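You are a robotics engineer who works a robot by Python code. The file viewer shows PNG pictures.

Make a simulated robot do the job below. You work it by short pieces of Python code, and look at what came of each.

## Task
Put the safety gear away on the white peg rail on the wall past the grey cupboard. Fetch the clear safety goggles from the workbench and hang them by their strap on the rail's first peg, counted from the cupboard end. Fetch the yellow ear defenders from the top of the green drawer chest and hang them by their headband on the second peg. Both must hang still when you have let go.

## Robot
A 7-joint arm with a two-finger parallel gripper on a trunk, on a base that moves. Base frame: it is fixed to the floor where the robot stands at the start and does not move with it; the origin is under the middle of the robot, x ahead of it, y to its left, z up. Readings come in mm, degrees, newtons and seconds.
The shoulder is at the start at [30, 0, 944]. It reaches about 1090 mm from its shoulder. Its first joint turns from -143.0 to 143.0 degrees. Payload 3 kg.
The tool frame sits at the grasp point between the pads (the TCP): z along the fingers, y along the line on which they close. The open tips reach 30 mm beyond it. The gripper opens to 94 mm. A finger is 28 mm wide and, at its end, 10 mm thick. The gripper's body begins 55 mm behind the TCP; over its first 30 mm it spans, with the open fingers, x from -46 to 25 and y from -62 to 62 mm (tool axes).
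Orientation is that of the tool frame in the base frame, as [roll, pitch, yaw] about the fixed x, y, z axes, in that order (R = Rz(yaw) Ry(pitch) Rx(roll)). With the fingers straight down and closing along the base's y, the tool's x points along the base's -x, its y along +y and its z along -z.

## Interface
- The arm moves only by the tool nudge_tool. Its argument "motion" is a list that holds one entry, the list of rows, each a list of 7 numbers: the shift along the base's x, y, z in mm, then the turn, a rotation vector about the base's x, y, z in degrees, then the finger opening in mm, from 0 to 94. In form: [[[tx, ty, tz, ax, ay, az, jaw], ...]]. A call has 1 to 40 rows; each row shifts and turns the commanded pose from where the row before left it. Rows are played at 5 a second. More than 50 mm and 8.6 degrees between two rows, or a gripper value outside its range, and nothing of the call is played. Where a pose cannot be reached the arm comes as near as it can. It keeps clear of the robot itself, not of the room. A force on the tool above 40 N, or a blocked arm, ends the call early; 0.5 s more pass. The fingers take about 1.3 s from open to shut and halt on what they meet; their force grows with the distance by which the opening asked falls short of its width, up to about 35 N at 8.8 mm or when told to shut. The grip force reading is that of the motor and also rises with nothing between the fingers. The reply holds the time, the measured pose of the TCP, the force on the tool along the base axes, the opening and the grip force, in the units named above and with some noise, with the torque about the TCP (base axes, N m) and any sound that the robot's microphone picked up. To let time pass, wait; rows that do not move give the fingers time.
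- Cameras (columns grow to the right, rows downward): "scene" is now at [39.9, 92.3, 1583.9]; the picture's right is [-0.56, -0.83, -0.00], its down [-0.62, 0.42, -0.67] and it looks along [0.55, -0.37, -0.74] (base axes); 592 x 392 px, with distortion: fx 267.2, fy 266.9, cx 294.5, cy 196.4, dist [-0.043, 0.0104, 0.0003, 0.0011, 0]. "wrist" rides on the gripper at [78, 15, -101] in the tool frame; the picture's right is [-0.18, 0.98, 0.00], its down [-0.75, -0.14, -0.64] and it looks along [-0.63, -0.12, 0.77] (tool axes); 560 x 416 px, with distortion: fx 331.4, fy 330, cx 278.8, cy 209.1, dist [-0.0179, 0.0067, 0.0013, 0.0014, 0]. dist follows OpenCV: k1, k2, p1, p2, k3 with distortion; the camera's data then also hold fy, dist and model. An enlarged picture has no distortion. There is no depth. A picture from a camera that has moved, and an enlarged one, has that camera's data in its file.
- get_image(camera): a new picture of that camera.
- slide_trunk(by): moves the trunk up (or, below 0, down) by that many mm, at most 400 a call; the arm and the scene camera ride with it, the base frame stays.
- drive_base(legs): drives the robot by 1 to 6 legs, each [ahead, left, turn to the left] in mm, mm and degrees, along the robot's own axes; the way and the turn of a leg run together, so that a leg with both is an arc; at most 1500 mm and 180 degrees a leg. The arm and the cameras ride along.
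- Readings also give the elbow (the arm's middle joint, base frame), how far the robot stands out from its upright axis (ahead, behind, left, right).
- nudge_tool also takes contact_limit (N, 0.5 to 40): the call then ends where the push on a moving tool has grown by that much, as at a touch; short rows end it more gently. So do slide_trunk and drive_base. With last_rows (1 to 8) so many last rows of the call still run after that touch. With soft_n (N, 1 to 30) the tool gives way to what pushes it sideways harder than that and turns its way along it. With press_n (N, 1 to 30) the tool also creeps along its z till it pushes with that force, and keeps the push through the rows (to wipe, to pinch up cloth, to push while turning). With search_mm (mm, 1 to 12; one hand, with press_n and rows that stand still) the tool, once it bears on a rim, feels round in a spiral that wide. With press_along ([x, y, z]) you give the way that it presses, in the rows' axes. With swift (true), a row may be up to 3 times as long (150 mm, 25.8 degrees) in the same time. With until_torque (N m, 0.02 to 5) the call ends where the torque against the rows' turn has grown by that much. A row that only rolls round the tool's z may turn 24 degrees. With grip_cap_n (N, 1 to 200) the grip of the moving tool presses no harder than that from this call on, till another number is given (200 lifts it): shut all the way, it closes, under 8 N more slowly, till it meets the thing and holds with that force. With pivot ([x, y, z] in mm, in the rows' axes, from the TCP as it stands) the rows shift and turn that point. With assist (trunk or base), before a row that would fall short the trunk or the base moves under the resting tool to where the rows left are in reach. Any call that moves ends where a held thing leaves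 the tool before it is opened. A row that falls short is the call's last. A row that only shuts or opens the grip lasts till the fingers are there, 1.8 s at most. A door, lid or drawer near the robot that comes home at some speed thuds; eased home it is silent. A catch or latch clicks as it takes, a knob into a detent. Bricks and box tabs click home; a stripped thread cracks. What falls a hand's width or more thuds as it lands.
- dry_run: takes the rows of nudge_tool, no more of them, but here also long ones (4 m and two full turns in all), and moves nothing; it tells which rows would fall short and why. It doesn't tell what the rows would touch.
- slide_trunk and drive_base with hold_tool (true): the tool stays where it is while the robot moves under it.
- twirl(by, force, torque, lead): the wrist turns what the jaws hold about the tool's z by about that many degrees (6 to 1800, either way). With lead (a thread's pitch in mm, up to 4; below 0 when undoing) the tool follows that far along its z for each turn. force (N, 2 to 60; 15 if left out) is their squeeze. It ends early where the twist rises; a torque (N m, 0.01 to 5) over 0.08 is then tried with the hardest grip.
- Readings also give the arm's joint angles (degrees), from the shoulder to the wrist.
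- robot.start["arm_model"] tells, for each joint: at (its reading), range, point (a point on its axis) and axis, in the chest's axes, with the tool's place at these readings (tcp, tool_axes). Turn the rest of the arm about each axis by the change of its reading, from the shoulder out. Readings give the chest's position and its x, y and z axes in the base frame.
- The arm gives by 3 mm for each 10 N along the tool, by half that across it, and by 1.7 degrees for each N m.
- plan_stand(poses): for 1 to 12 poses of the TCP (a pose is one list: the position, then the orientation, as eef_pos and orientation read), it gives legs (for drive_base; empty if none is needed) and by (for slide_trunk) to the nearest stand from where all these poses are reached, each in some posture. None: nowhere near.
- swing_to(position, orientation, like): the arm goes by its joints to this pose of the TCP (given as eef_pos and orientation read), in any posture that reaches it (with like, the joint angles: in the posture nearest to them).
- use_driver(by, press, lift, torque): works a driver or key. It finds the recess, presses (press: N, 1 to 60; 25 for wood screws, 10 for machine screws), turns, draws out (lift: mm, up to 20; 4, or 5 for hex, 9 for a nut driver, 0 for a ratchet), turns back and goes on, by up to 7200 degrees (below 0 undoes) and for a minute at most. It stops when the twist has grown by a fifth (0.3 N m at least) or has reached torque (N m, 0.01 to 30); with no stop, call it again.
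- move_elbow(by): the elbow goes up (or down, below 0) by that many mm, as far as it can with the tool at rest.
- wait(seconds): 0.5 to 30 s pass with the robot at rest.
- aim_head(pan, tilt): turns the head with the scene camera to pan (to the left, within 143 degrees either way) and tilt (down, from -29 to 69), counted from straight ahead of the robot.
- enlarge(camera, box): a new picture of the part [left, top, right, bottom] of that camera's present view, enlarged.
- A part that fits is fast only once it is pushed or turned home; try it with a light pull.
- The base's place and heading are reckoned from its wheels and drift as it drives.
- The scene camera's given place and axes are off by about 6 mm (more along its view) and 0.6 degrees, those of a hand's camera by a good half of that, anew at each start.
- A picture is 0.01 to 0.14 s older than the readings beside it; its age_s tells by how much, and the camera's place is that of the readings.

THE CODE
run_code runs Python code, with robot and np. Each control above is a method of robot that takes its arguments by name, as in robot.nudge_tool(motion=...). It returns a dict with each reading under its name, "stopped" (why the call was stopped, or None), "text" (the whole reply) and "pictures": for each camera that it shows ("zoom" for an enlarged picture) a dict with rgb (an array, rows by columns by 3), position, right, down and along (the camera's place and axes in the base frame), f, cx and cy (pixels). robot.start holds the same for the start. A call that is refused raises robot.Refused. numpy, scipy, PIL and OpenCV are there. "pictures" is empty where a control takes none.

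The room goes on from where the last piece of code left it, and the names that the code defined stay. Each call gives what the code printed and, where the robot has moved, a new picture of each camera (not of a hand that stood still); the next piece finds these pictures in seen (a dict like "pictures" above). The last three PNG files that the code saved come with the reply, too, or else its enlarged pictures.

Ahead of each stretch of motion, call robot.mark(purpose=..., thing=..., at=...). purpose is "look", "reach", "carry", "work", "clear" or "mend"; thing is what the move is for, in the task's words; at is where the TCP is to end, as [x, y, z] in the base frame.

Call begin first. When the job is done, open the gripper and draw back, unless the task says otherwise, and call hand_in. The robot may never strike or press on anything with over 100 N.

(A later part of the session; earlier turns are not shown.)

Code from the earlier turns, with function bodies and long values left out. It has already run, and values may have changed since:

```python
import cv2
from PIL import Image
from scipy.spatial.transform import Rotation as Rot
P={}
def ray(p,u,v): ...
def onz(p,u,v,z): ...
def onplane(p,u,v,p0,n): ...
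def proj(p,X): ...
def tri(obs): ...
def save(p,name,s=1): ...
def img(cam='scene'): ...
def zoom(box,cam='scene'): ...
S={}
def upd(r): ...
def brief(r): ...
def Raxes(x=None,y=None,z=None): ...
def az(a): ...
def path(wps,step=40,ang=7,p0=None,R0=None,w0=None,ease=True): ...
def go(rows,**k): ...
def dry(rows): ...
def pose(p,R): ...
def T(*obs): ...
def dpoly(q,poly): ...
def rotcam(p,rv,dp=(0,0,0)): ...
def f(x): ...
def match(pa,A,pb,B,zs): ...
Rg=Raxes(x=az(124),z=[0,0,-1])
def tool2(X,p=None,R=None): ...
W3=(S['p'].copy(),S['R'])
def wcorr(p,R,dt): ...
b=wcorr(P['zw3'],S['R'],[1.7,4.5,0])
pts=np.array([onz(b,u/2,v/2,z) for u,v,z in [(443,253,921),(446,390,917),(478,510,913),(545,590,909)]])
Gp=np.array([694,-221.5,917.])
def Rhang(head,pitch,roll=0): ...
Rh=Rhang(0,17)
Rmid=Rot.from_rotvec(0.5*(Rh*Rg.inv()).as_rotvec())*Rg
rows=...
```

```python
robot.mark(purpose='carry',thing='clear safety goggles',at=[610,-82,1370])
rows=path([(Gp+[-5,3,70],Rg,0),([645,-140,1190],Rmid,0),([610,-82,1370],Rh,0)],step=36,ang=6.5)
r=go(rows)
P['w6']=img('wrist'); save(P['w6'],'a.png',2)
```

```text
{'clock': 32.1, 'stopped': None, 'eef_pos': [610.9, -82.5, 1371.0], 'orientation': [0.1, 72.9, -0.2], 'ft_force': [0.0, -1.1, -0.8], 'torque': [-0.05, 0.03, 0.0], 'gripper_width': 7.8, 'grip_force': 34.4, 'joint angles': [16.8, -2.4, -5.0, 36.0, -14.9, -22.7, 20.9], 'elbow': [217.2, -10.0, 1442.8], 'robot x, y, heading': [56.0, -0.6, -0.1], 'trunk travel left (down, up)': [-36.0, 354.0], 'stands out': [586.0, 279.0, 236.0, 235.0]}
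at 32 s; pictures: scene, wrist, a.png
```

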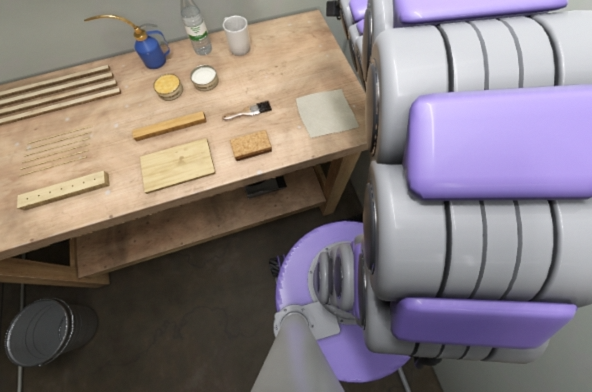

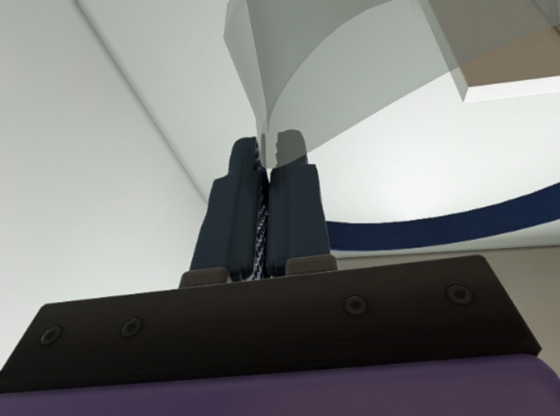

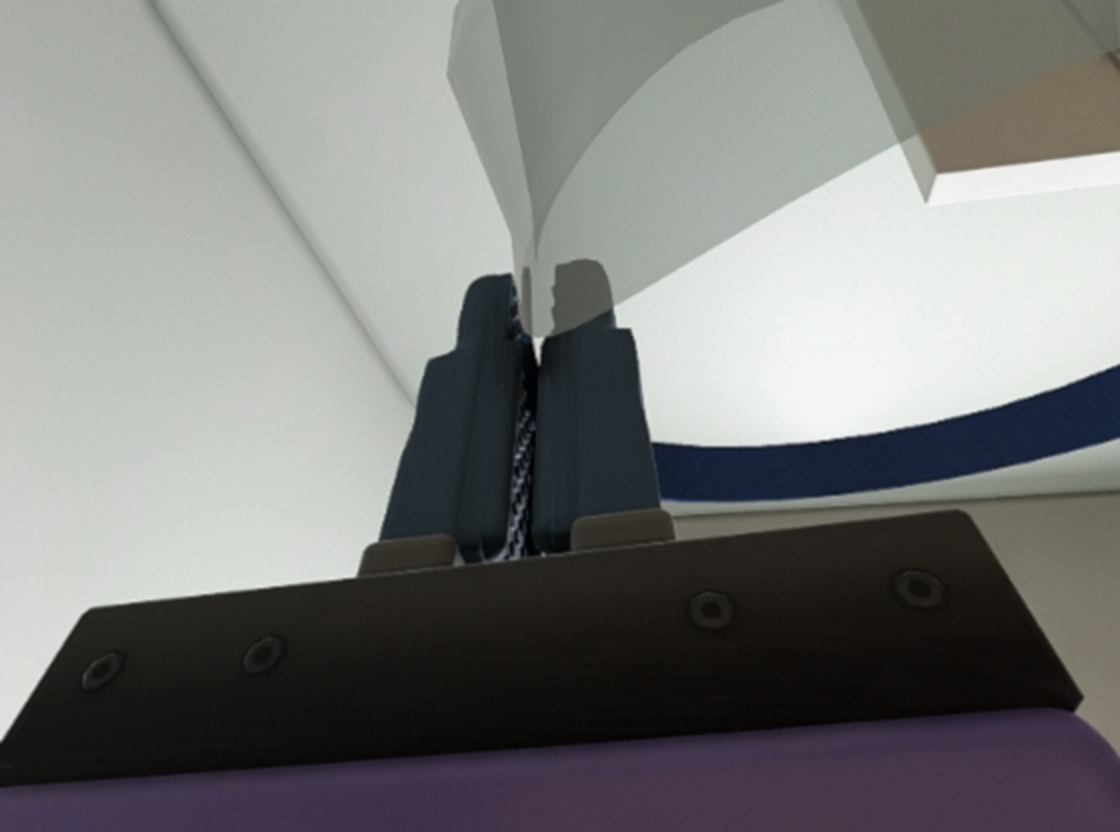

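```python
robot.mark(purpose='look',thing='floor on the way to the peg rail',at=[610,-82,1370])
r=upd(robot.aim_head(pan=143,tilt=58)); p=P['s8']=img()
im=cv2.resize(np.array(p['rgb']).astype(np.uint8),None,fx=2,fy=2,interpolation=cv2.INTER_CUBIC)
for x in range(-2000,1,250):
    for y in range(-250,1251,250):
        if (np.array([x,y,0])-p['position'])@p['along']>300:
            u,v=proj(p,[x,y,0])[0]*2
            if 0<u<1184 and 0<v<784:
                cv2.circle(im,(int(u),int(v)),2,(255,0,0),-1)
                if x%500==0 and y%500==0: cv2.putText(im,f'{x},{y}',(int(u)+3,int(v)),0,.45,(255,255,0),1)
Image.fromarray(im).save('a.png')
```

```text
at 35 s; pictures: scene, wrist, a.png
```

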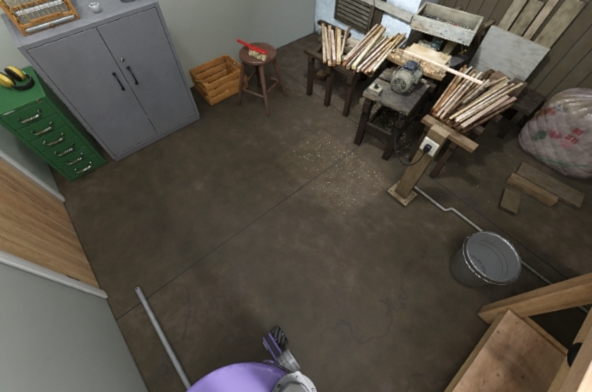

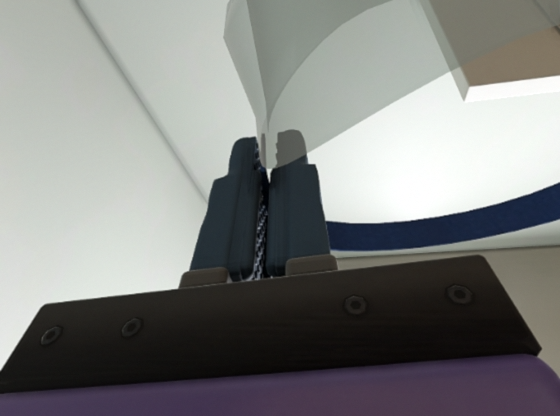

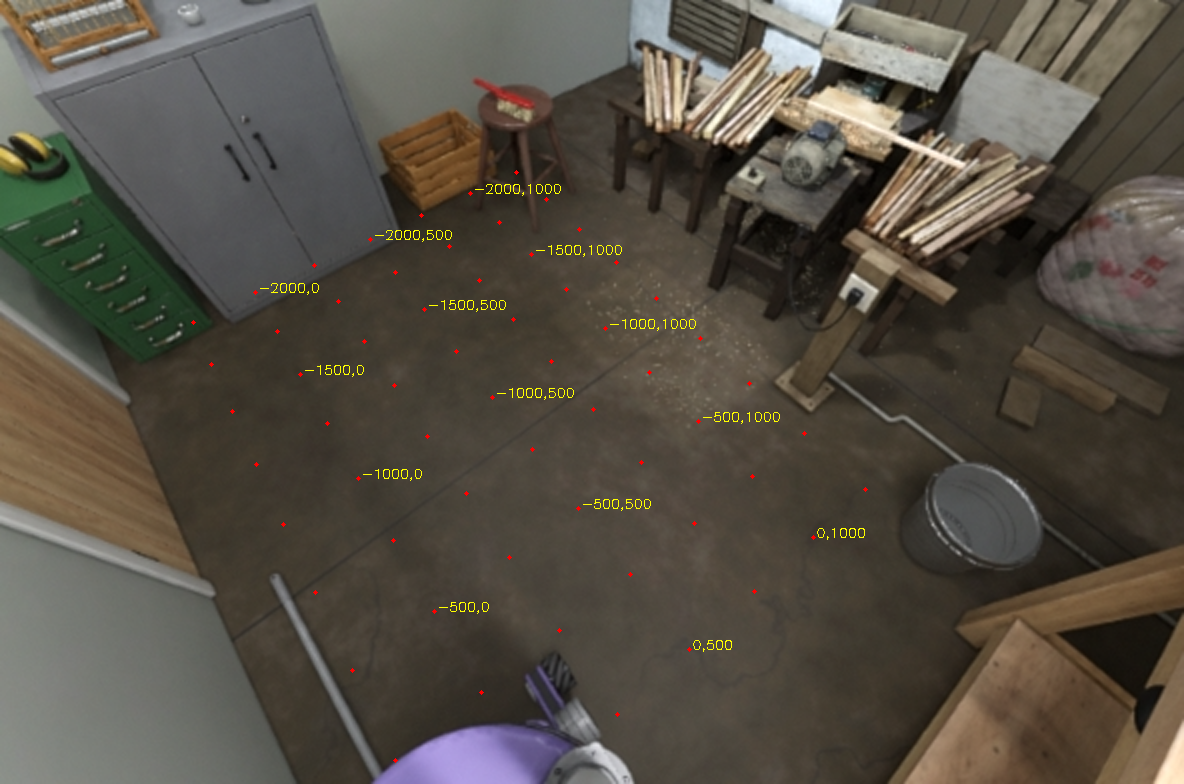

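```python
def leg(a,b):
    th=np.radians(b[2]-a[2]); h=np.radians(a[2]); d=np.array(b[:2],float)-a[:2]
    d=np.array([[np.cos(h),np.sin(h)],[-np.sin(h),np.cos(h)]])@d
    if abs(th)>1e-6:
        V=np.array([[np.sin(th),-(1-np.cos(th))],[1-np.cos(th),np.sin(th)]])/th; d=np.linalg.solve(V,d)
    return [float(d[0]),float(d[1]),float(b[2]-a[2])]
def here(): return np.array(S['r']['robot x, y, heading'],float)
robot.mark(purpose='carry',thing='clear safety goggles',at=[-1750,710,1370])
a=here(); b=np.array([-230,240,0.]); c=np.array([-720,440,90.])
legs=[leg(a,b),leg(b,c)]; print(legs)
r=upd(robot.drive_base(legs=legs)); brief(r)
```

```text
[[-286.10989053391006, 240.35044410763263, 0.1], [-227.76546738526005, 541.9247327442393, 90.0]]
{'clock': 41.3, 'stopped': None, 'eef_pos': [-620.5, 988.8, 1370.7], 'orientation': [0.2, 72.9, 89.7], 'ft_force': [0.5, -0.2, -0.9], 'torque': [-0.02, -0.08, 0.02], 'gripper_width': 7.8, 'grip_force': 35.1, 'joint angles': [17.2, -2.4, -5.0, 36.0, -15.2, -22.7, 21.1], 'elbow': [-693.1, 595.7, 1438.7], 'robot x, y, heading': [-708.2, 438.9, 89.5], 'trunk travel left (down, up)': [-35.0, 355.0], 'stands out': [586.0, 291.0, 264.0, 261.0]}
at 41 s; pictures: scene, wrist
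```

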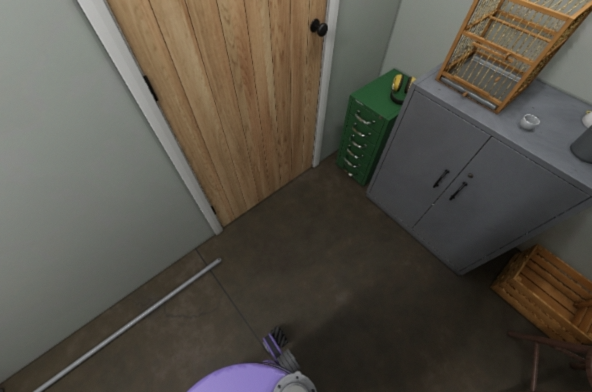

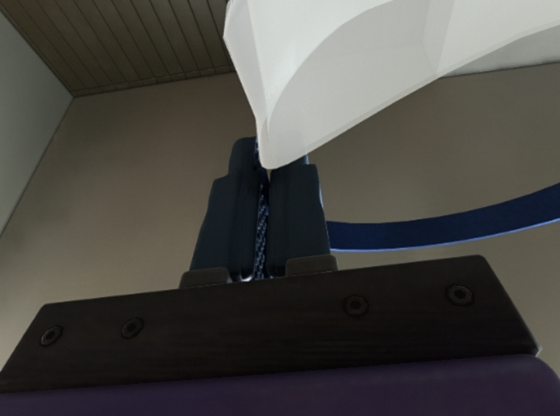

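```python
P['s9']=seen['scene']
robot.mark(purpose='look',thing='peg rail',at=[-620,989,1371])
r=upd(robot.aim_head(pan=85,tilt=28)); p=P['s10']=img(); print(p['position'])
c=proj(p,[-2380,900,1400])[0]
P['z_rail1']=zoom([c[0]-85,c[1]-50,c[0]+85,c[1]+50]); save(P['z_rail1'],'a.png',2); save(p,'b.png',2)
```

```text
[-943.4  419.3 1614.3]
at 43 s; pictures: scene, wrist, a.png, b.png
```

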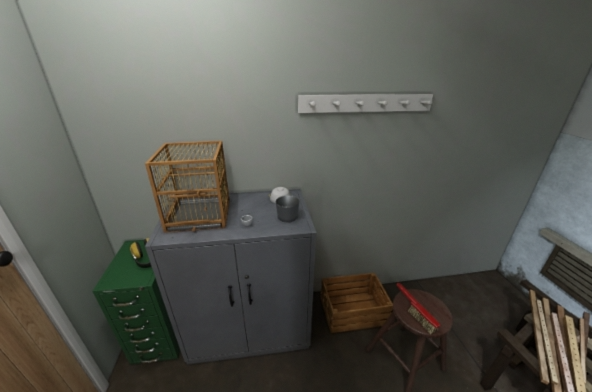

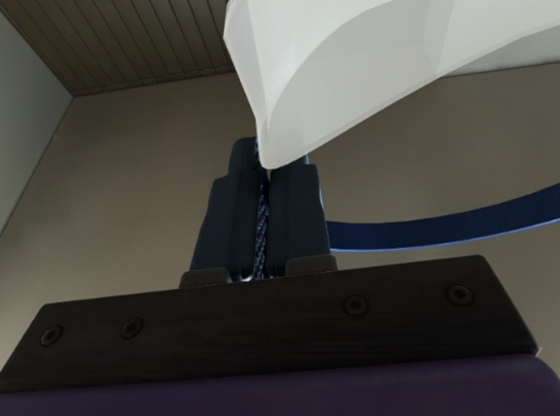

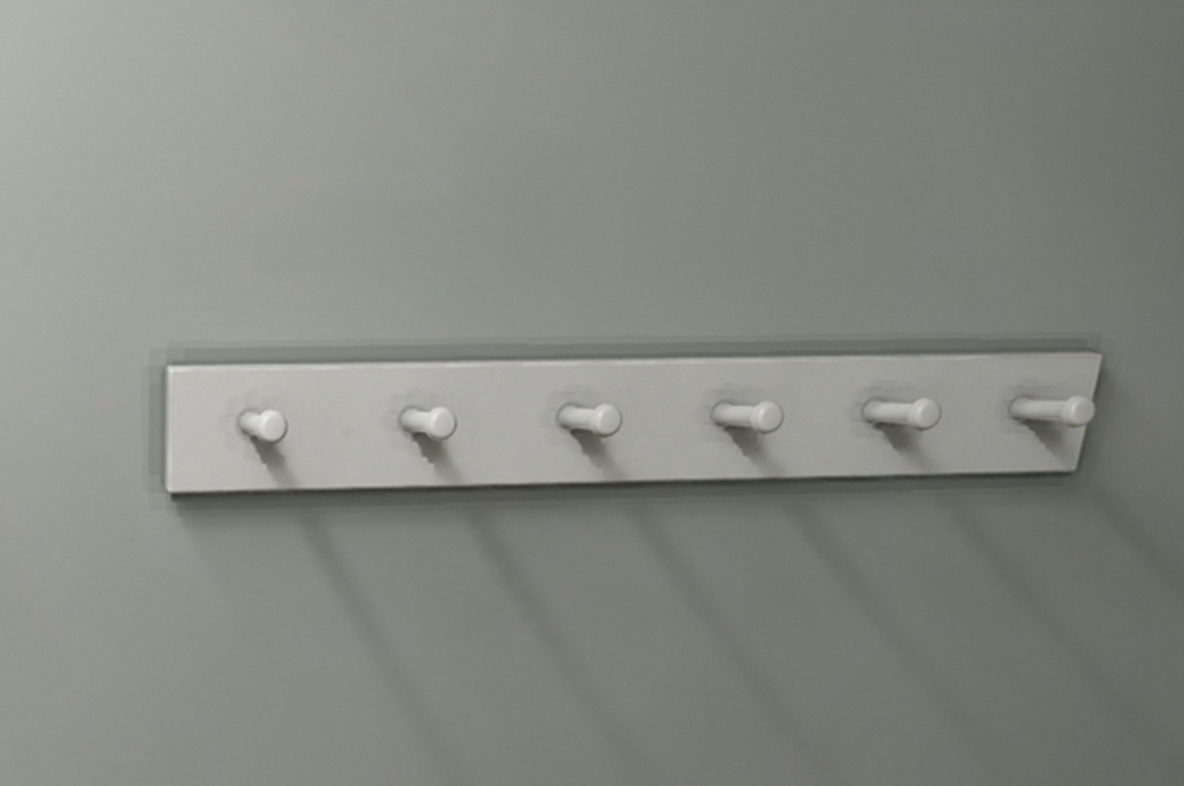

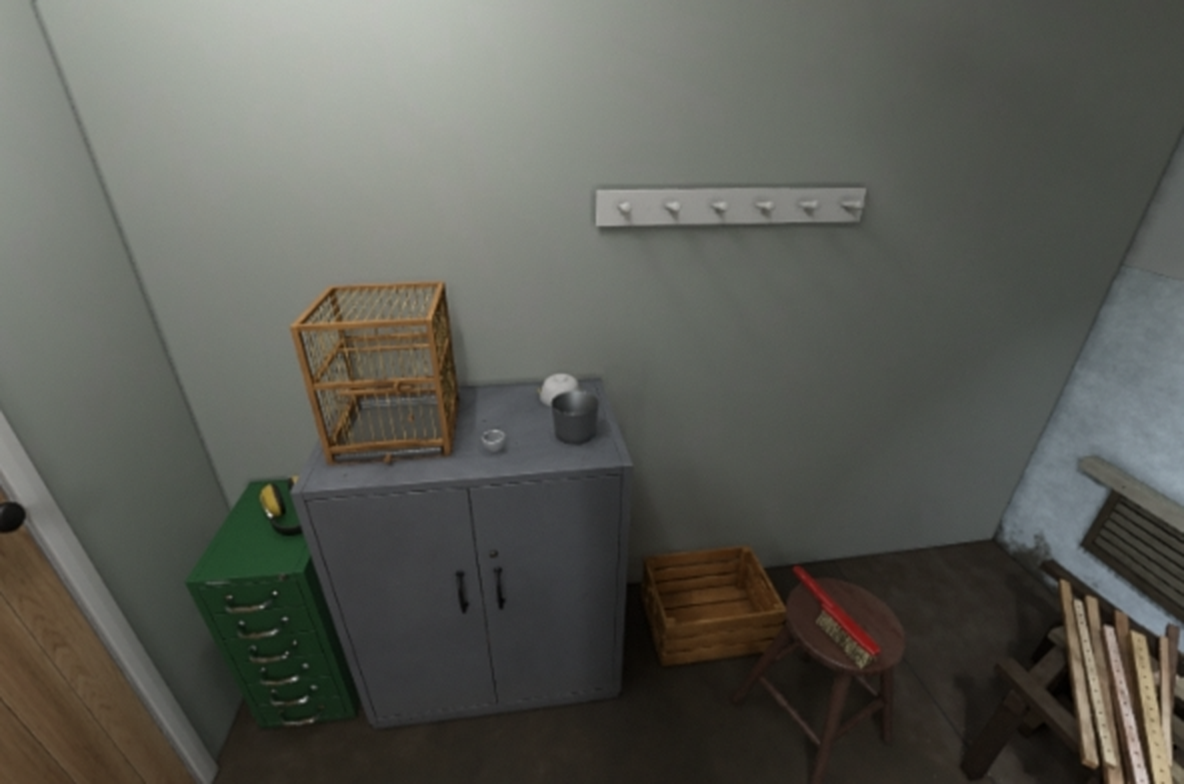

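```python
p=P['s10']
F={n:onz(p,u/2-.25,v/2-.25,0) for n,(u,v) in dict(cupL=(374,727),cupR=(620,696),wall1=(632,582),wall2=(770,566),wall3=(993,539),chestL=(258,727),chestR=(354,718),stoolA=(737,703),stoolB=(888,742),stoolC=(812,783),crate=(662,665),doorfr=(214,780),corner=(243,700)).items()}
for n in F: print(n,F[n])
d=F['wall3']-F['wall1']; print(np.degrees(np.arctan2(d[1],d[0]))); d=F['cupR']-F['cupL']; print(np.degrees(np.arctan2(d[1],d[0])))
n=az(3)
w0=F['wall1']+n*18
z=P['z_rail1']
for u,v in [(250,424),(412,421),(570,418),(724,415),(873,412),(1020,409),(167,366),(168,491),(1100,353),(1074,470)]: print(onplane(z,u/2-.25,v/2-.25,w0,n))
print('knobs'); 
for L in (50,60,70):
    print([onplane(z,u/2-.25,v/2-.25,w0+n*L,n) for u,v in [(272,427),(442,424),(1079,411)]])
print('cup top',onplane(p,631/2,465/2,F['cupR'],n),onplane(p,291/2,494/2,F['cupR'],n))
print('cage top',onplane(p,291/2,326/2,F['cupR']-n*60,n),onplane(p,431/2,321/2,F['cupR']-n*60,n))
print('chest top',onplane(p,186/2,583/2,F['chestL'],n))
print('knob door',tri([(p,10/2,517/2),(P['s9'],319,27)]))
```

```text
cupL [-1909.   -138.1     0. ]
cupR [-1941.    607.9     0. ]
wall1 [-2393.5   720.9     0. ]
wall2 [-2418.4  1285.6    -0. ]
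wall3 [-2460.1  2305.7     0. ]
chestL [-1935.4  -487.9     0. ]
chestR [-1941.6  -205.8     0. ]
stoolA [-1881.6   965.1     0. ]
stoolB [-1718.4  1364.8     0. ]
stoolC [-1638.7  1094.5     0. ]
crate [-2033.6   761.5     0. ]
doorfr [-1793.3  -546.9     0. ]
corner [-2026.2  -572.5     0. ]
92.4059754627504
92.45325564202099
[-2371.1   637.3  1392.2]
[-2377.7   763.3  1391.4]
[-2384.3   889.2  1390.6]
[-2390.9  1014.8  1389.9]
[-2397.4  1139.2  1389.3]
[-2403.9  1264.7  1388.7]
[-2367.7   573.6  1434.7]
[-2367.8   574.9  1344.9]
[-2407.   1323.2  1429.7]
[-2407.1  1324.1  1339.9]
knobs
[array([-2321.5,   646. ,  1397.6]), array([-2328.2,   774.2,  1396.6]), array([-2354.9,  1284.8,  1394. ])]
[array([-2311.4,   644.3,  1399.1]), array([-2318. ,   771.5,  1398.2]), array([-2344.6,  1278.5,  1395.7])]
[array([-2301.3,   642.6,  1400.7]), array([-2307.9,   768.9,  1399.8]), array([-2334.2,  1272.1,  1397.3])]
cup top [-1941.2   611.4   885.1] [-1901.9  -137.8   886.3]
cage top [-1965.6   -69.7  1245.6] [-1979.6   198.8  1239.4]
chest top [-1935.9  -478.4   606.6]
knob door (array([-1929.6,  -777.5,   847. ]), [6.9, 6.9])
at 43 s; pictures: none, as the robot has not moved
```

```python
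robot.mark(purpose='carry',thing='clear safety goggles',at=[-2115,655,1370])
a=here(); b=np.array([-1230,615,182.7]); c=np.array([-1555,600,182.7])
legs=[leg(a,b),leg(b,c)]; print(legs)
r=upd(robot.drive_base(legs=legs)); brief(r)
r=upd(robot.aim_head(pan=-14,tilt=26)); p=P['s11']=img(); print(p['position']); save(p,'a.png',2)
```

```text
[[557.4832367821763, 263.0577113912874, 93.19999999999999], [325.3458061232849, -0.3262483562041871, 0.0]]
{'clock': 49.1, 'stopped': None, 'eef_pos': [-2095.7, 626.4, 1370.4], 'orientation': [0.1, 72.8, -176.0], 'ft_force': [1.0, 0.1, -1.3], 'torque': [0.07, -0.04, 0.0], 'gripper_width': 7.8, 'grip_force': 34.9, 'joint angles': [16.9, -2.5, -5.0, 36.0, -15.0, -22.7, 21.0], 'elbow': [-1700.0, 587.6, 1438.8], 'robot x, y, heading': [-1536.9, 581.4, -175.9], 'trunk travel left (down, up)': [-35.0, 355.0], 'stands out': [585.0, 300.0, 263.0, 267.0]}
[-1596.2   462.2  1617.7]
at 51 s; pictures: scene, wrist, a.png
```

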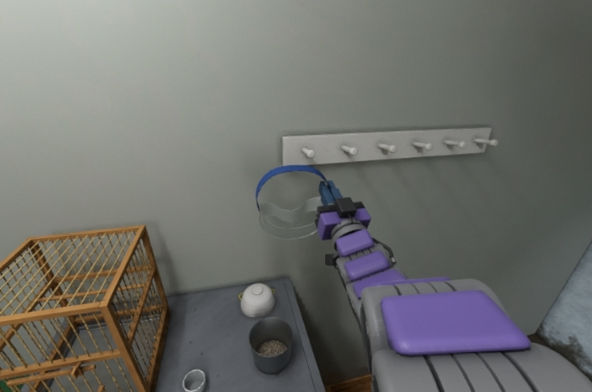

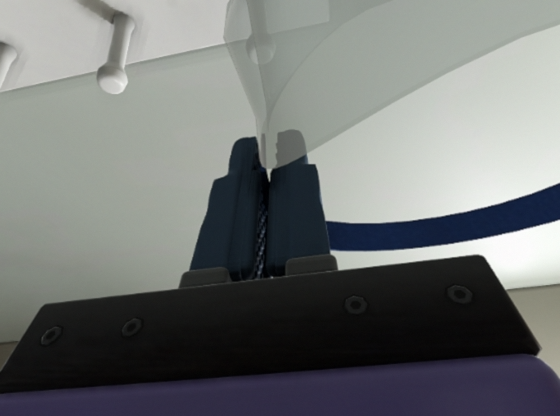

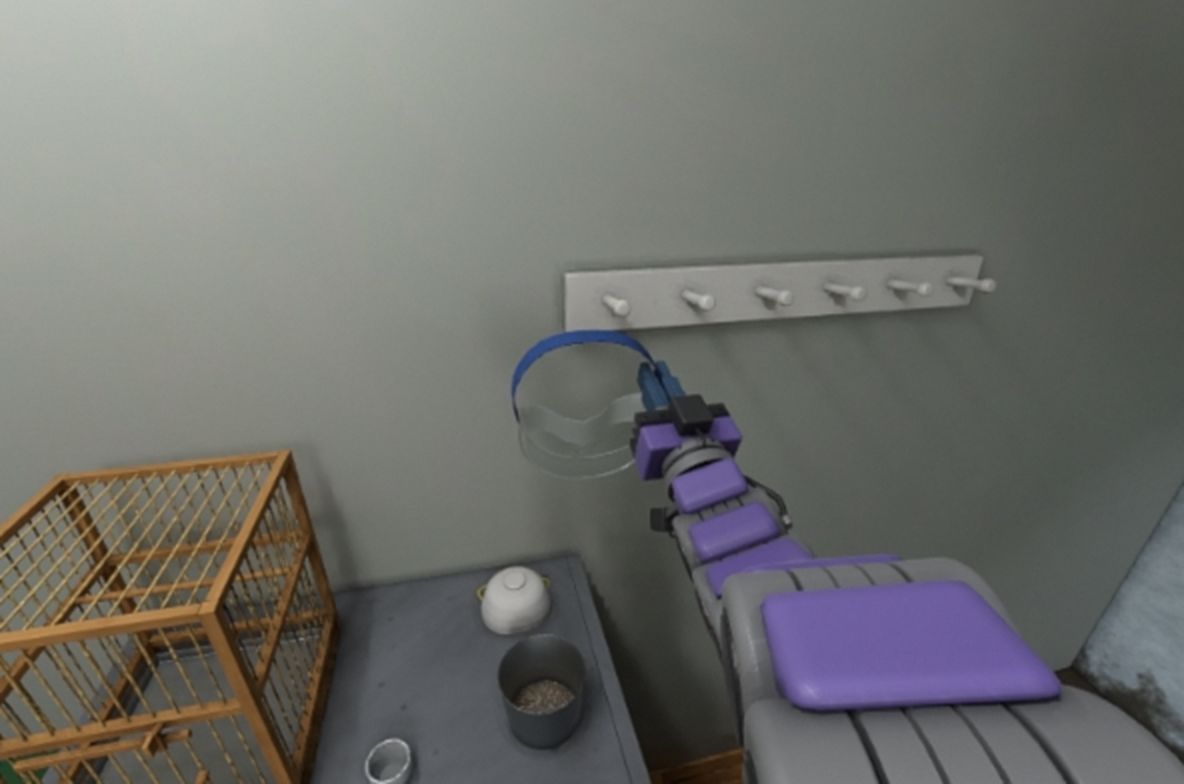

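```python
P['w7']=seen['wrist']; W7=(S['p'].copy(),S['R'])
P['z_rail2']=zoom([275,115,415,190]); save(P['z_rail2'],'a.png',2)
P['zw7']=zoom([0,0,340,140],'wrist'); save(P['zw7'],'b.png',2)
P['z_g']=zoom([245,155,365,245]); save(P['z_g'],'c.png',2)
P['z_rail2b']=zoom([400,110,510,175])
```

```text
at 51 s; pictures: a.png, b.png, c.png
```

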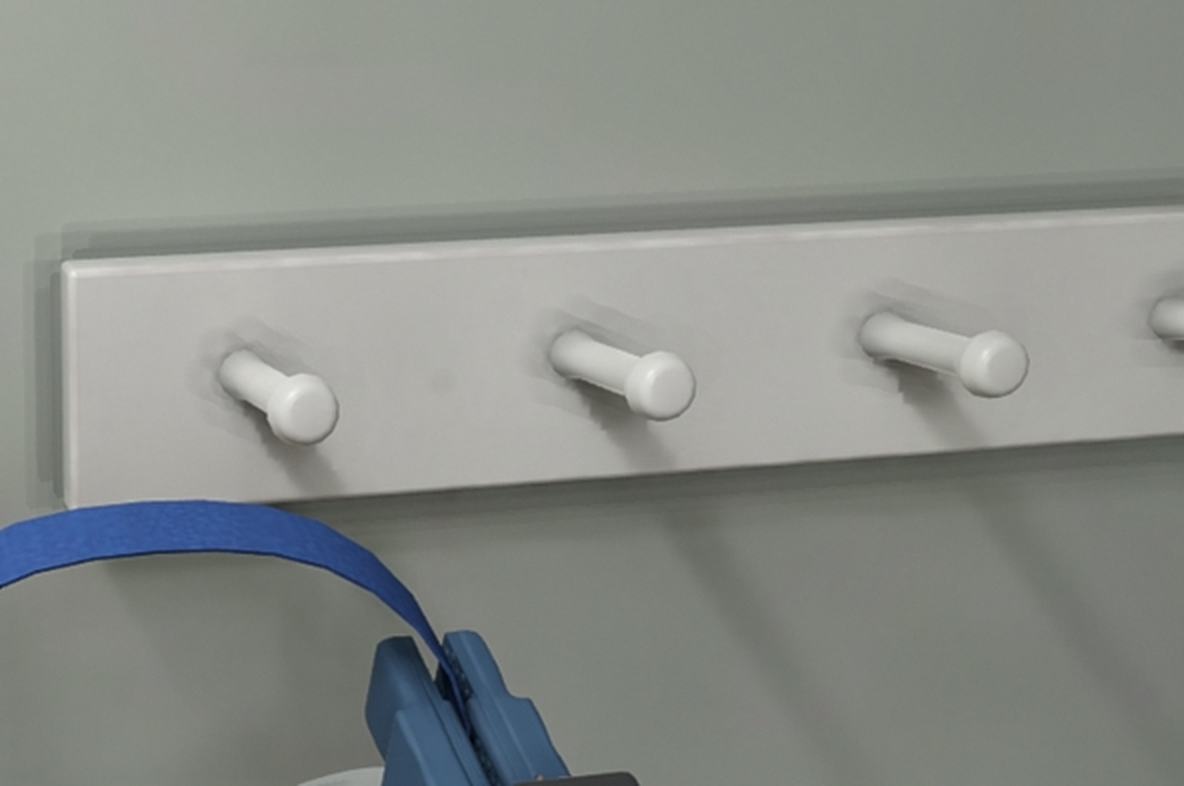

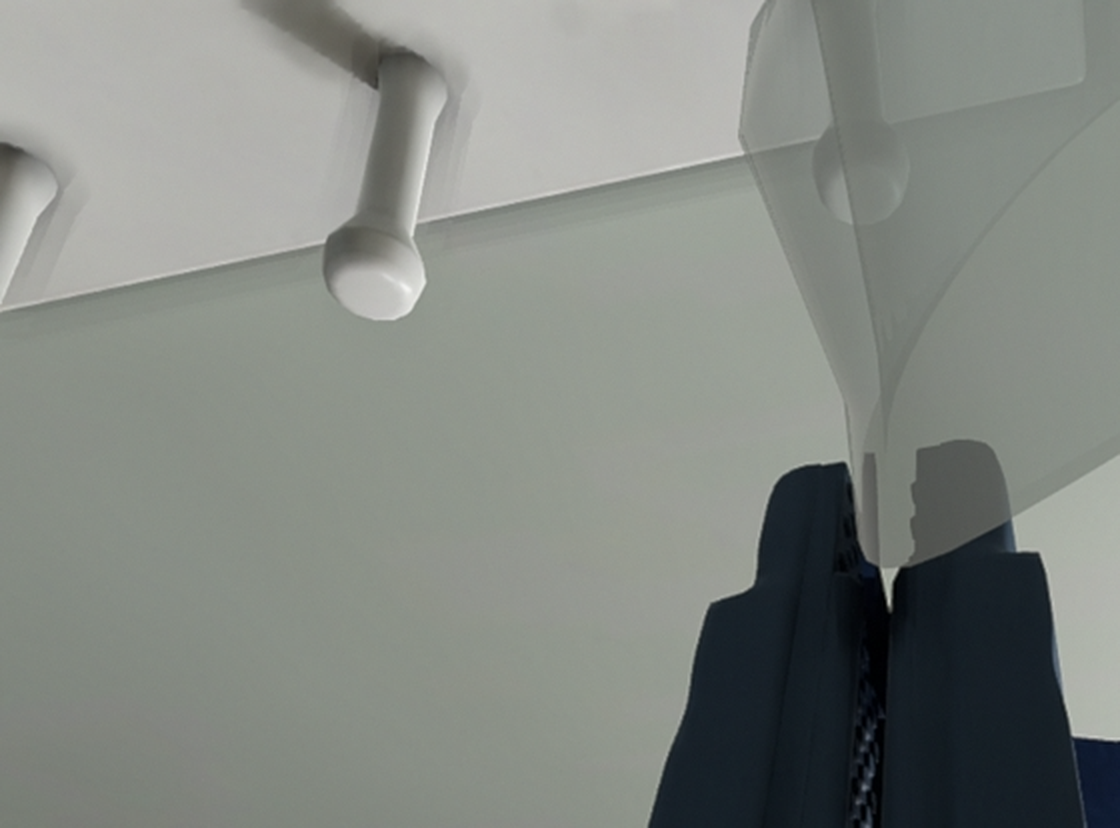

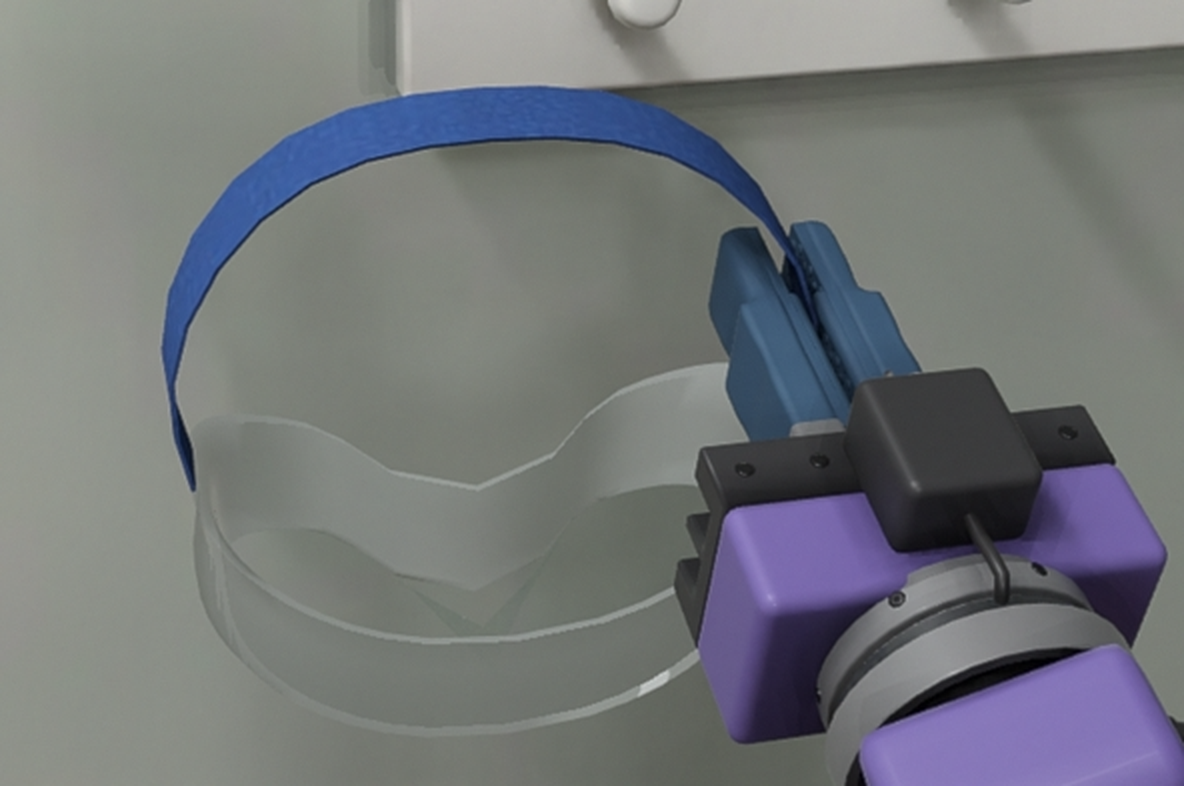

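```python
print(proj(P['z_g'],tool2([[-14,5.5,30],[-14,-5.5,30]]))*2+.5)
print(proj(wcorr(P['zw7'],S['R'],[1.7,4.5,0]),tool2([[14,5.5,30],[14,-5.5,30]]))*2+.5)
def scorr(p,X,u,v):
    o,d=ray(p,u,v); e=(X-o)-d*((X-o)@d); return e
e=scorr(P['z_g'],tool2([-14,0,30]),775/2-.25,226/2-.25); print('scene offset',e)
def sh(p,e): q=dict(p); q['position']=np.array(p['position'])+e; return q
A=sh(P['z_rail2'],e); B=wcorr(P['zw7'],S['R'],[1.7,4.5,0])
def t2(a,ua,b,ub): return tri([(a,ua[0]/2-.25,ua[1]/2-.25),(b,ub[0]/2-.25,ub[1]/2-.25)])
K1=t2(A,(303,409),B,(861,171)); K2=t2(A,(660,385),B,(374,271)); print('knob1',K1,'knob2',K2)
B2=t2(A,(573,354),B,(412,82)); print('base2',B2)
print('base3',t2(A,(884,335),B,(15,178)))
C=t2(A,(68,268),B,(1084,80)); print('corner',C)
print('face2',t2(A,(667,386),B,(380,291)))
d=K2[0]-K1[0]; print(np.linalg.norm(d),np.degrees(np.arctan2(d[1],d[0])))
print('knob dia',69/2/A['f']*np.linalg.norm(K1[0]-A['position']),'shaft',50/2/B['f']*((K2[0]+B2[0])/2-B['position'])@B['along'],102/2/B['f']*(K2[0]-B['position'])@B['along'])
```

```text
[[752.4 218.2]
 [793.4 214.3]]
[[896.1 450.2]
 [815.3 464.1]]
scene offset [-1.1 -0.3  2.3]
knob1 (array([-2268. ,   622.6,  1408.5]), [2.4, 2.4]) knob2 (array([-2277.1,   746.7,  1408.2]), [1.2, 1.2])
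base2 (array([-2349.6,   742.2,  1398.7]), [1.8, 1.8])
base3 (array([-2354.9,   866.1,  1398.6]), [0.7, 0.7])
corner (array([-2338. ,   556.8,  1438.9]), [3.2, 3.2])
face2 (array([-2270.5,   745.7,  1409.9]), [1.9, 1.9])
124.47797236057959 94.19318934157545
knob dia 22.242341226322132 shaft 13.31213604901746 25.640929987190408
at 51 s; pictures: none, as the robot has not moved
```

```python
R0=Rot.from_euler('xyz',robot.start['orientation'],degrees=True); p0=np.array(robot.start['eef_pos'])
def camR(p): return Rot.from_matrix(np.stack([p['right'],p['down'],p['along']],1))
for k,(pp,RR) in dict(w0=(p0,R0),w3=W3,zw3=W3,w7=W7,zw7=W7).items():
    print(k,RR.inv().apply(P[k]['position']-pp),(RR.inv()*camR(P[k])).as_euler('xyz',degrees=True))
RC=R0.inv()*camR(P['w0']); TC=np.array([78,15,-101.])
def toolof(p):
    R=camR(p)*RC.inv(); return p['position']-R.apply(TC),R
for k,pts in dict(zw3=[(677,436),(222,515),(303,765)],zw7=[(917,448),(846,463)]).items():
    pp,RR=toolof(P[k])
    print(k,[RR.inv().apply(onplane(P[k],u/2-.25,v/2-.25,pp+RR.apply([0,0,30]),RR.apply([0,0,1]))-pp) for u,v in pts])
pp,RR=toolof(P['w0']); print([RR.inv().apply(onplane(P['w0'],u/2-.25,v/2-.25,pp+RR.apply([0,0,30]),RR.apply([0,0,1]))-pp) for u,v in [(763,230),(322,305),(367,400)]])
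```

```text
w0 [  76.    13.8 -101.8] [-39.9  -0.1 100.6]
w3 [  78.4   12.7 -102. ] [-40.    0.2 100.6]
zw3 [  78.4   12.7 -102. ] [-40.    0.2 100.6]
w7 [  76.3   16.4 -100.1] [-39.9   0.  100.7]
zw7 [  76.3   16.4 -100.1] [-39.9   0.  100.7]
zw3 [array([13.1, 17.7, 30. ]), array([ 13., -23.,  30.]), array([-15.3, -23.2,  30. ])]
zw7 [array([13.2,  2.2, 30. ]), array([12.8, -7.5, 30. ])]
[array([13.2, 46.1, 30. ]), array([ 13.2, -51.6,  30. ]), array([-14.7, -51.6,  30. ])]
at 51 s; pictures: none, as the robot has not moved
```

```python
A=sh(P['z_g'],e); B=wcorr(P['w7'],S['R'],[1,2.0,0])
near=[(194,490),(181,420),(177,375),(190,322),(220,267),(262,220),(310,185),(370,160),(430,146),(495,139),(560,138),(620,145),(675,160),(718,182),(755,212),(785,250)]
far=[(163,350),(168,295),(190,240),(232,180),(290,135),(350,110),(415,94),(480,87),(540,86),(610,94),(665,110),(712,138),(750,178)]
def match3(pa,A_,pb,B_,lo,hi):
    out=[]
    for u,v in A_:
        o,d=ray(pa,u/2-.25,v/2-.25); ts=np.arange(lo,hi,.5); X=o+ts[:,None]*d
        ds=[dpoly(q_*2+.5,np.array(B_,float)) for q_ in proj(pb,X)]
        i=np.argmin(ds); out.append([*X[i],ds[i]])
    return np.array(out)
wn=[(660,499),(750,501),(830,496),(910,486),(980,470),(1050,450),(1119,424)]
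wf=[(653,441),(740,446),(830,442),(910,431),(1000,410),(1060,390),(1119,366)]
f_=az(183.5); l_=az(273.5)
def rel(X): X=np.atleast_2d(X)-S['p']; return np.c_[X@f_,X@l_,X[:,2]]
for a_,b_ in ((near[6:14],wn),(far[4:12],wf)):
    m=match3(A,a_,B,b_,500,650); print(np.c_[rel(m[:,:3]),m[:,3]])
print('model'); print(rel(np.array([onplane(A,u/2-.25,v/2-.25,S['p']+f_*1,f_) for u,v in near])))
```

```text
[[  2.6 121.8  53.2   1. ]
 [  1.4 108.   58.5   0.3]
 [  0.7  94.1  60.9   0.9]
 [ -0.1  79.   61.6   0.3]
 [ -0.5  63.6  60.7   0.1]
 [ -0.8  49.2  57.8   0.1]
 [ -1.3  35.8  53.    0.1]
 [ -2.2  25.3  46.9   0.3]]
[[ 19.3 123.6  59.4   0.3]
 [ 19.  109.3  64.4   0. ]
 [ 18.8  93.8  67.2   0.2]
 [ 18.8  78.1  67.6   0.1]
 [ 19.2  63.4  66.6   0.7]
 [ 19.2  46.1  63.1   0.7]
 [ 19.1  32.1  57.9   0.1]
 [ 16.9  20.6  50.5   3.5]]
model
[[  1.  152.8 -21.7]
 [  1.  154.8  -2.6]
 [  1.  155.    9.3]
 [  1.  151.2  22.5]
 [  1.  143.5  35.6]
 [  1.  133.4  46.3]
 [  1.  122.   53.8]
 [  1.  108.   58.6]
 [  1.   94.   60.8]
 [  1.   78.7  61.2]
 [  1.   63.2  60.1]
 [  1.   48.7  57.1]
 [  1.   35.1  52.1]
 [  1.   24.1  45.5]
 [  1.   14.4  36.9]
 [  1.    6.2  26.1]]
at 51 s; pictures: none, as the robot has not moved
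```

```python
loopT=S['R'].inv().apply(np.array([onplane(A,u/2-.25,v/2-.25,S['p']+f_*0.5,f_) for u,v in near])-S['p'])
# roll sign: right side up
Rp=Rhang(183.5,8,roll=-11)
print('left axis z (should be negative):',Rp.apply([0,1,0]))
Hg=np.array([-2298,685.5,1366.6])
Lw=Hg+Rp.apply(loopT); print(Lw[7:14])
pre=Hg-f_*85+[0,0,24]
rows=path([(pre,Rp,0)],step=30,ang=4)
dry(rows+path([(Hg+[0,0,24],Rp,0),(Hg,Rp,0)],p0=pre,R0=Rp))
```

```text
left axis z (should be negative): [ 0.1 -1.  -0.2]
[[-2301.5   567.9  1402.7]
 [-2302.5   581.2  1407.5]
 [-2303.4   596.1  1410.8]
 [-2304.1   611.4  1412.7]
 [-2304.4   626.3  1412.6]
 [-2304.4   640.6  1410.4]
 [-2304.    652.6  1406.1]]
every row is in reach
at 51 s; pictures: scene, wrist
```

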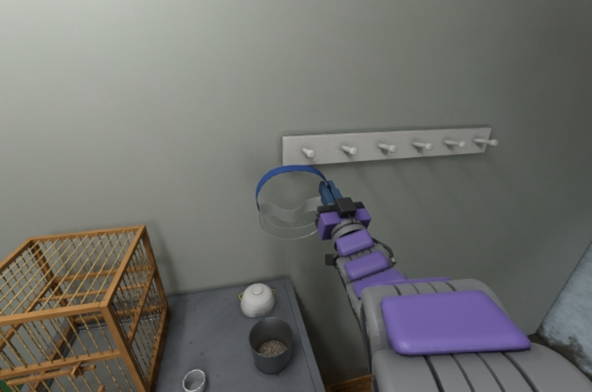

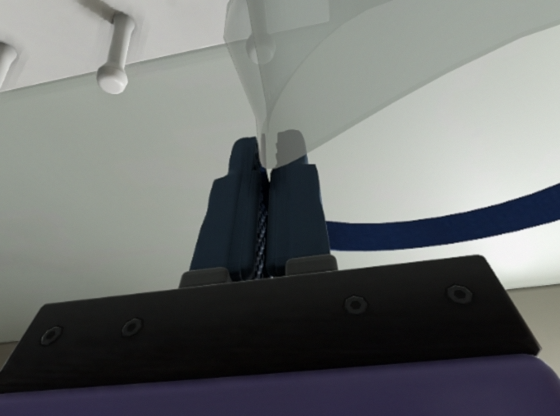

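```python
robot.mark(purpose='carry',thing='clear safety goggles',at=Hg.tolist())
r=go(rows)
P['w8']=img('wrist'); P['s12']=img()
P['z_g2']=zoom([255,115,385,213]); save(P['z_g2'],'a.png',2); save(P['w8'],'b.png',2)
```

```text
{'clock': 53.7, 'stopped': None, 'eef_pos': [-2213.8, 689.3, 1390.6], 'orientation': [-54.6, 76.5, 129.3], 'ft_force': [-0.3, -0.1, -1.2], 'torque': [0.05, 0.02, 0.0], 'gripper_width': 7.8, 'grip_force': 35.2, 'joint angles': [26.0, 3.4, -3.9, 26.7, -34.7, -15.0, 26.9], 'elbow': [-1783.2, 635.6, 1447.8], 'robot x, y, heading': [-1539.4, 584.6, -175.9], 'trunk travel left (down, up)': [-35.0, 355.0], 'stands out': [698.0, 300.0, 263.0, 267.0]}
at 54 s; pictures: scene, wrist, a.png, b.png
```

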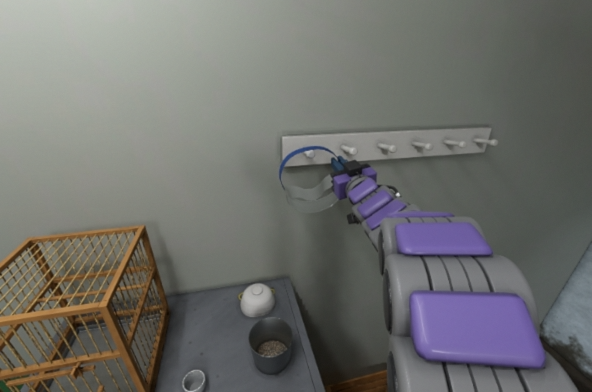

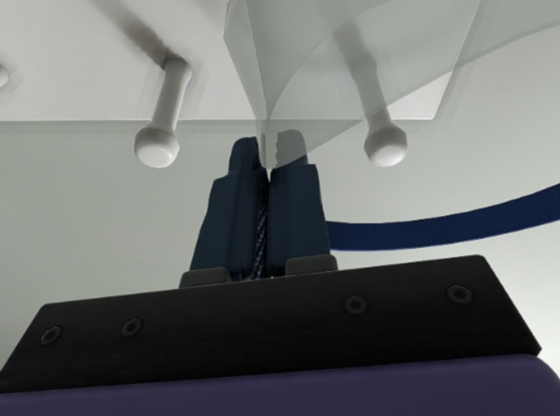

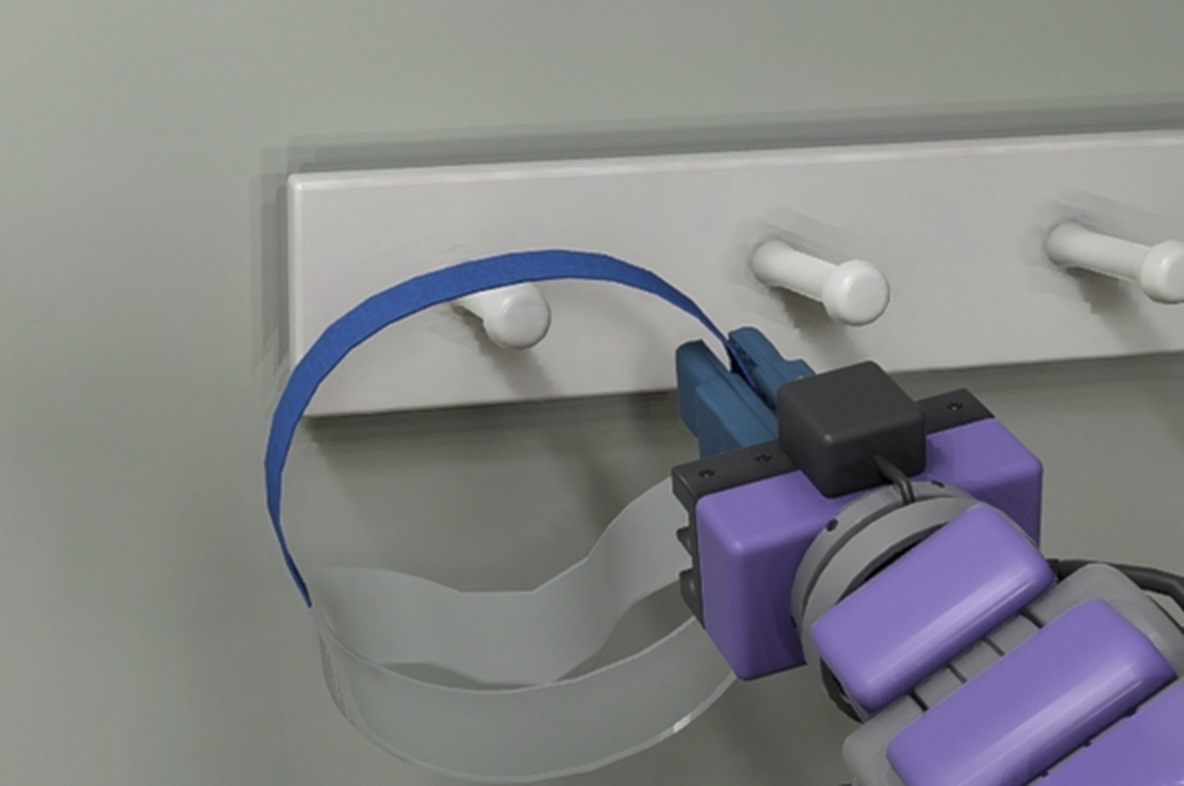

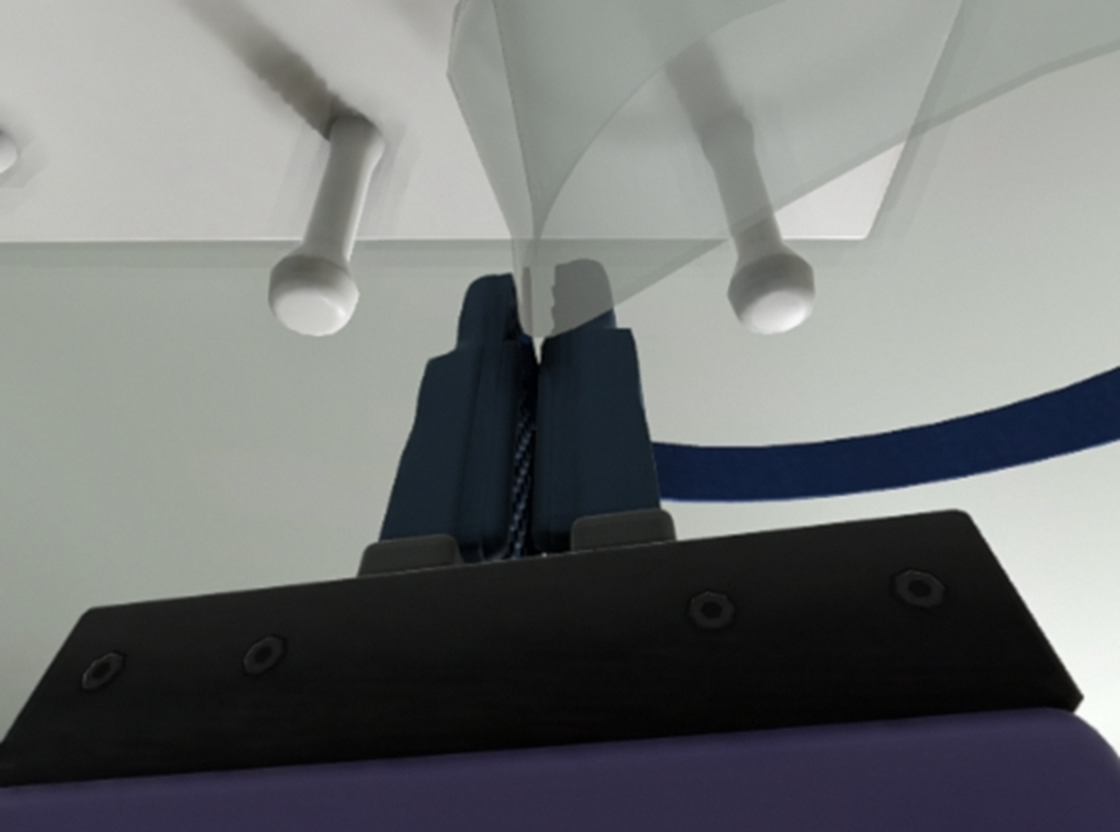

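```python
e2=scorr(P['z_g2'],tool2([-14,0,30]),716/2-.25,335/2-.25); print(e2)
A=sh(P['z_g2'],e2)
pp,RR=toolof(P['w8']); print(pp-S['p']); B=sh(P['w8'],S['p']-pp+S['R'].apply([1,2.7,0]))
print('knob1',t2(A,(517,315),B,(772,292))); print('knob2',t2(A,(856,292),B,(313,293))); print('base2',t2(A,(774,262),B,(356,139))); print('corner',t2(A,(296,180),B,(866,238)))
print('loop now',S['p']+S['R'].apply(loopT[10:12]))
```

```text
[-1.7 -1.4  3.5]
[-1.  -0.4 -0. ]
knob1 (array([-2269.5,   623. ,  1409.1]), [1.1, 1.1])
knob2 (array([-2278.9,   748.3,  1408.6]), [0.9, 0.9])
base2 (array([-2352.8,   744.3,  1399. ]), [0.3, 0.3])
corner (array([-2339.6,   557.5,  1439.6]), [2.4, 2.4])
loop now [[-2220.4   615.3  1436.7]
 [-2220.6   630.1  1436.6]]
at 54 s; pictures: none, as the robot has not moved
```

```python
Hg=np.array([-2299.5,686,1366.6])
robot.mark(purpose='carry',thing='clear safety goggles',at=Hg.tolist())
rows=path([(Hg+[22,1.3,23],Rp,0),(Hg+[6,.3,21],Rp,0),(Hg+[0,0,12],Rp,0)],step=12,ease=False)
rows+= [[0,0,-2.5,0,0,0,0]]*6
r=go(rows,contact_limit=2.5)
P['w9']=img('wrist')
P['z_g3']=zoom([255,115,385,213]); save(P['z_g3'],'a.png',2); save(P['w9'],'b.png',2)
```

```text
{'clock': 59.1, 'stopped': "stopped in row 14: the force on the tool changed by as much as was asked; the commanded pose now lies on the row's line, as far along as the tool got", 'eef_pos': [-2299.8, 685.5, 1367.8], 'orientation': [-55.0, 76.7, 129.5], 'ft_force': [-0.1, 0.6, 1.1], 'torque': [0.02, -0.02, 0.01], 'gripper_width': 7.8, 'grip_force': 34.2, 'joint angles': [23.7, 8.3, -4.1, 22.0, -32.6, -13.1, 26.2], 'elbow': [-1857.0, 647.5, 1414.5], 'robot x, y, heading': [-1539.4, 584.6, -175.9], 'trunk travel left (down, up)': [-35.0, 355.0], 'stands out': [784.0, 300.0, 263.0, 267.0]}
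at 59 s; pictures: scene, wrist, a.png, b.png
```

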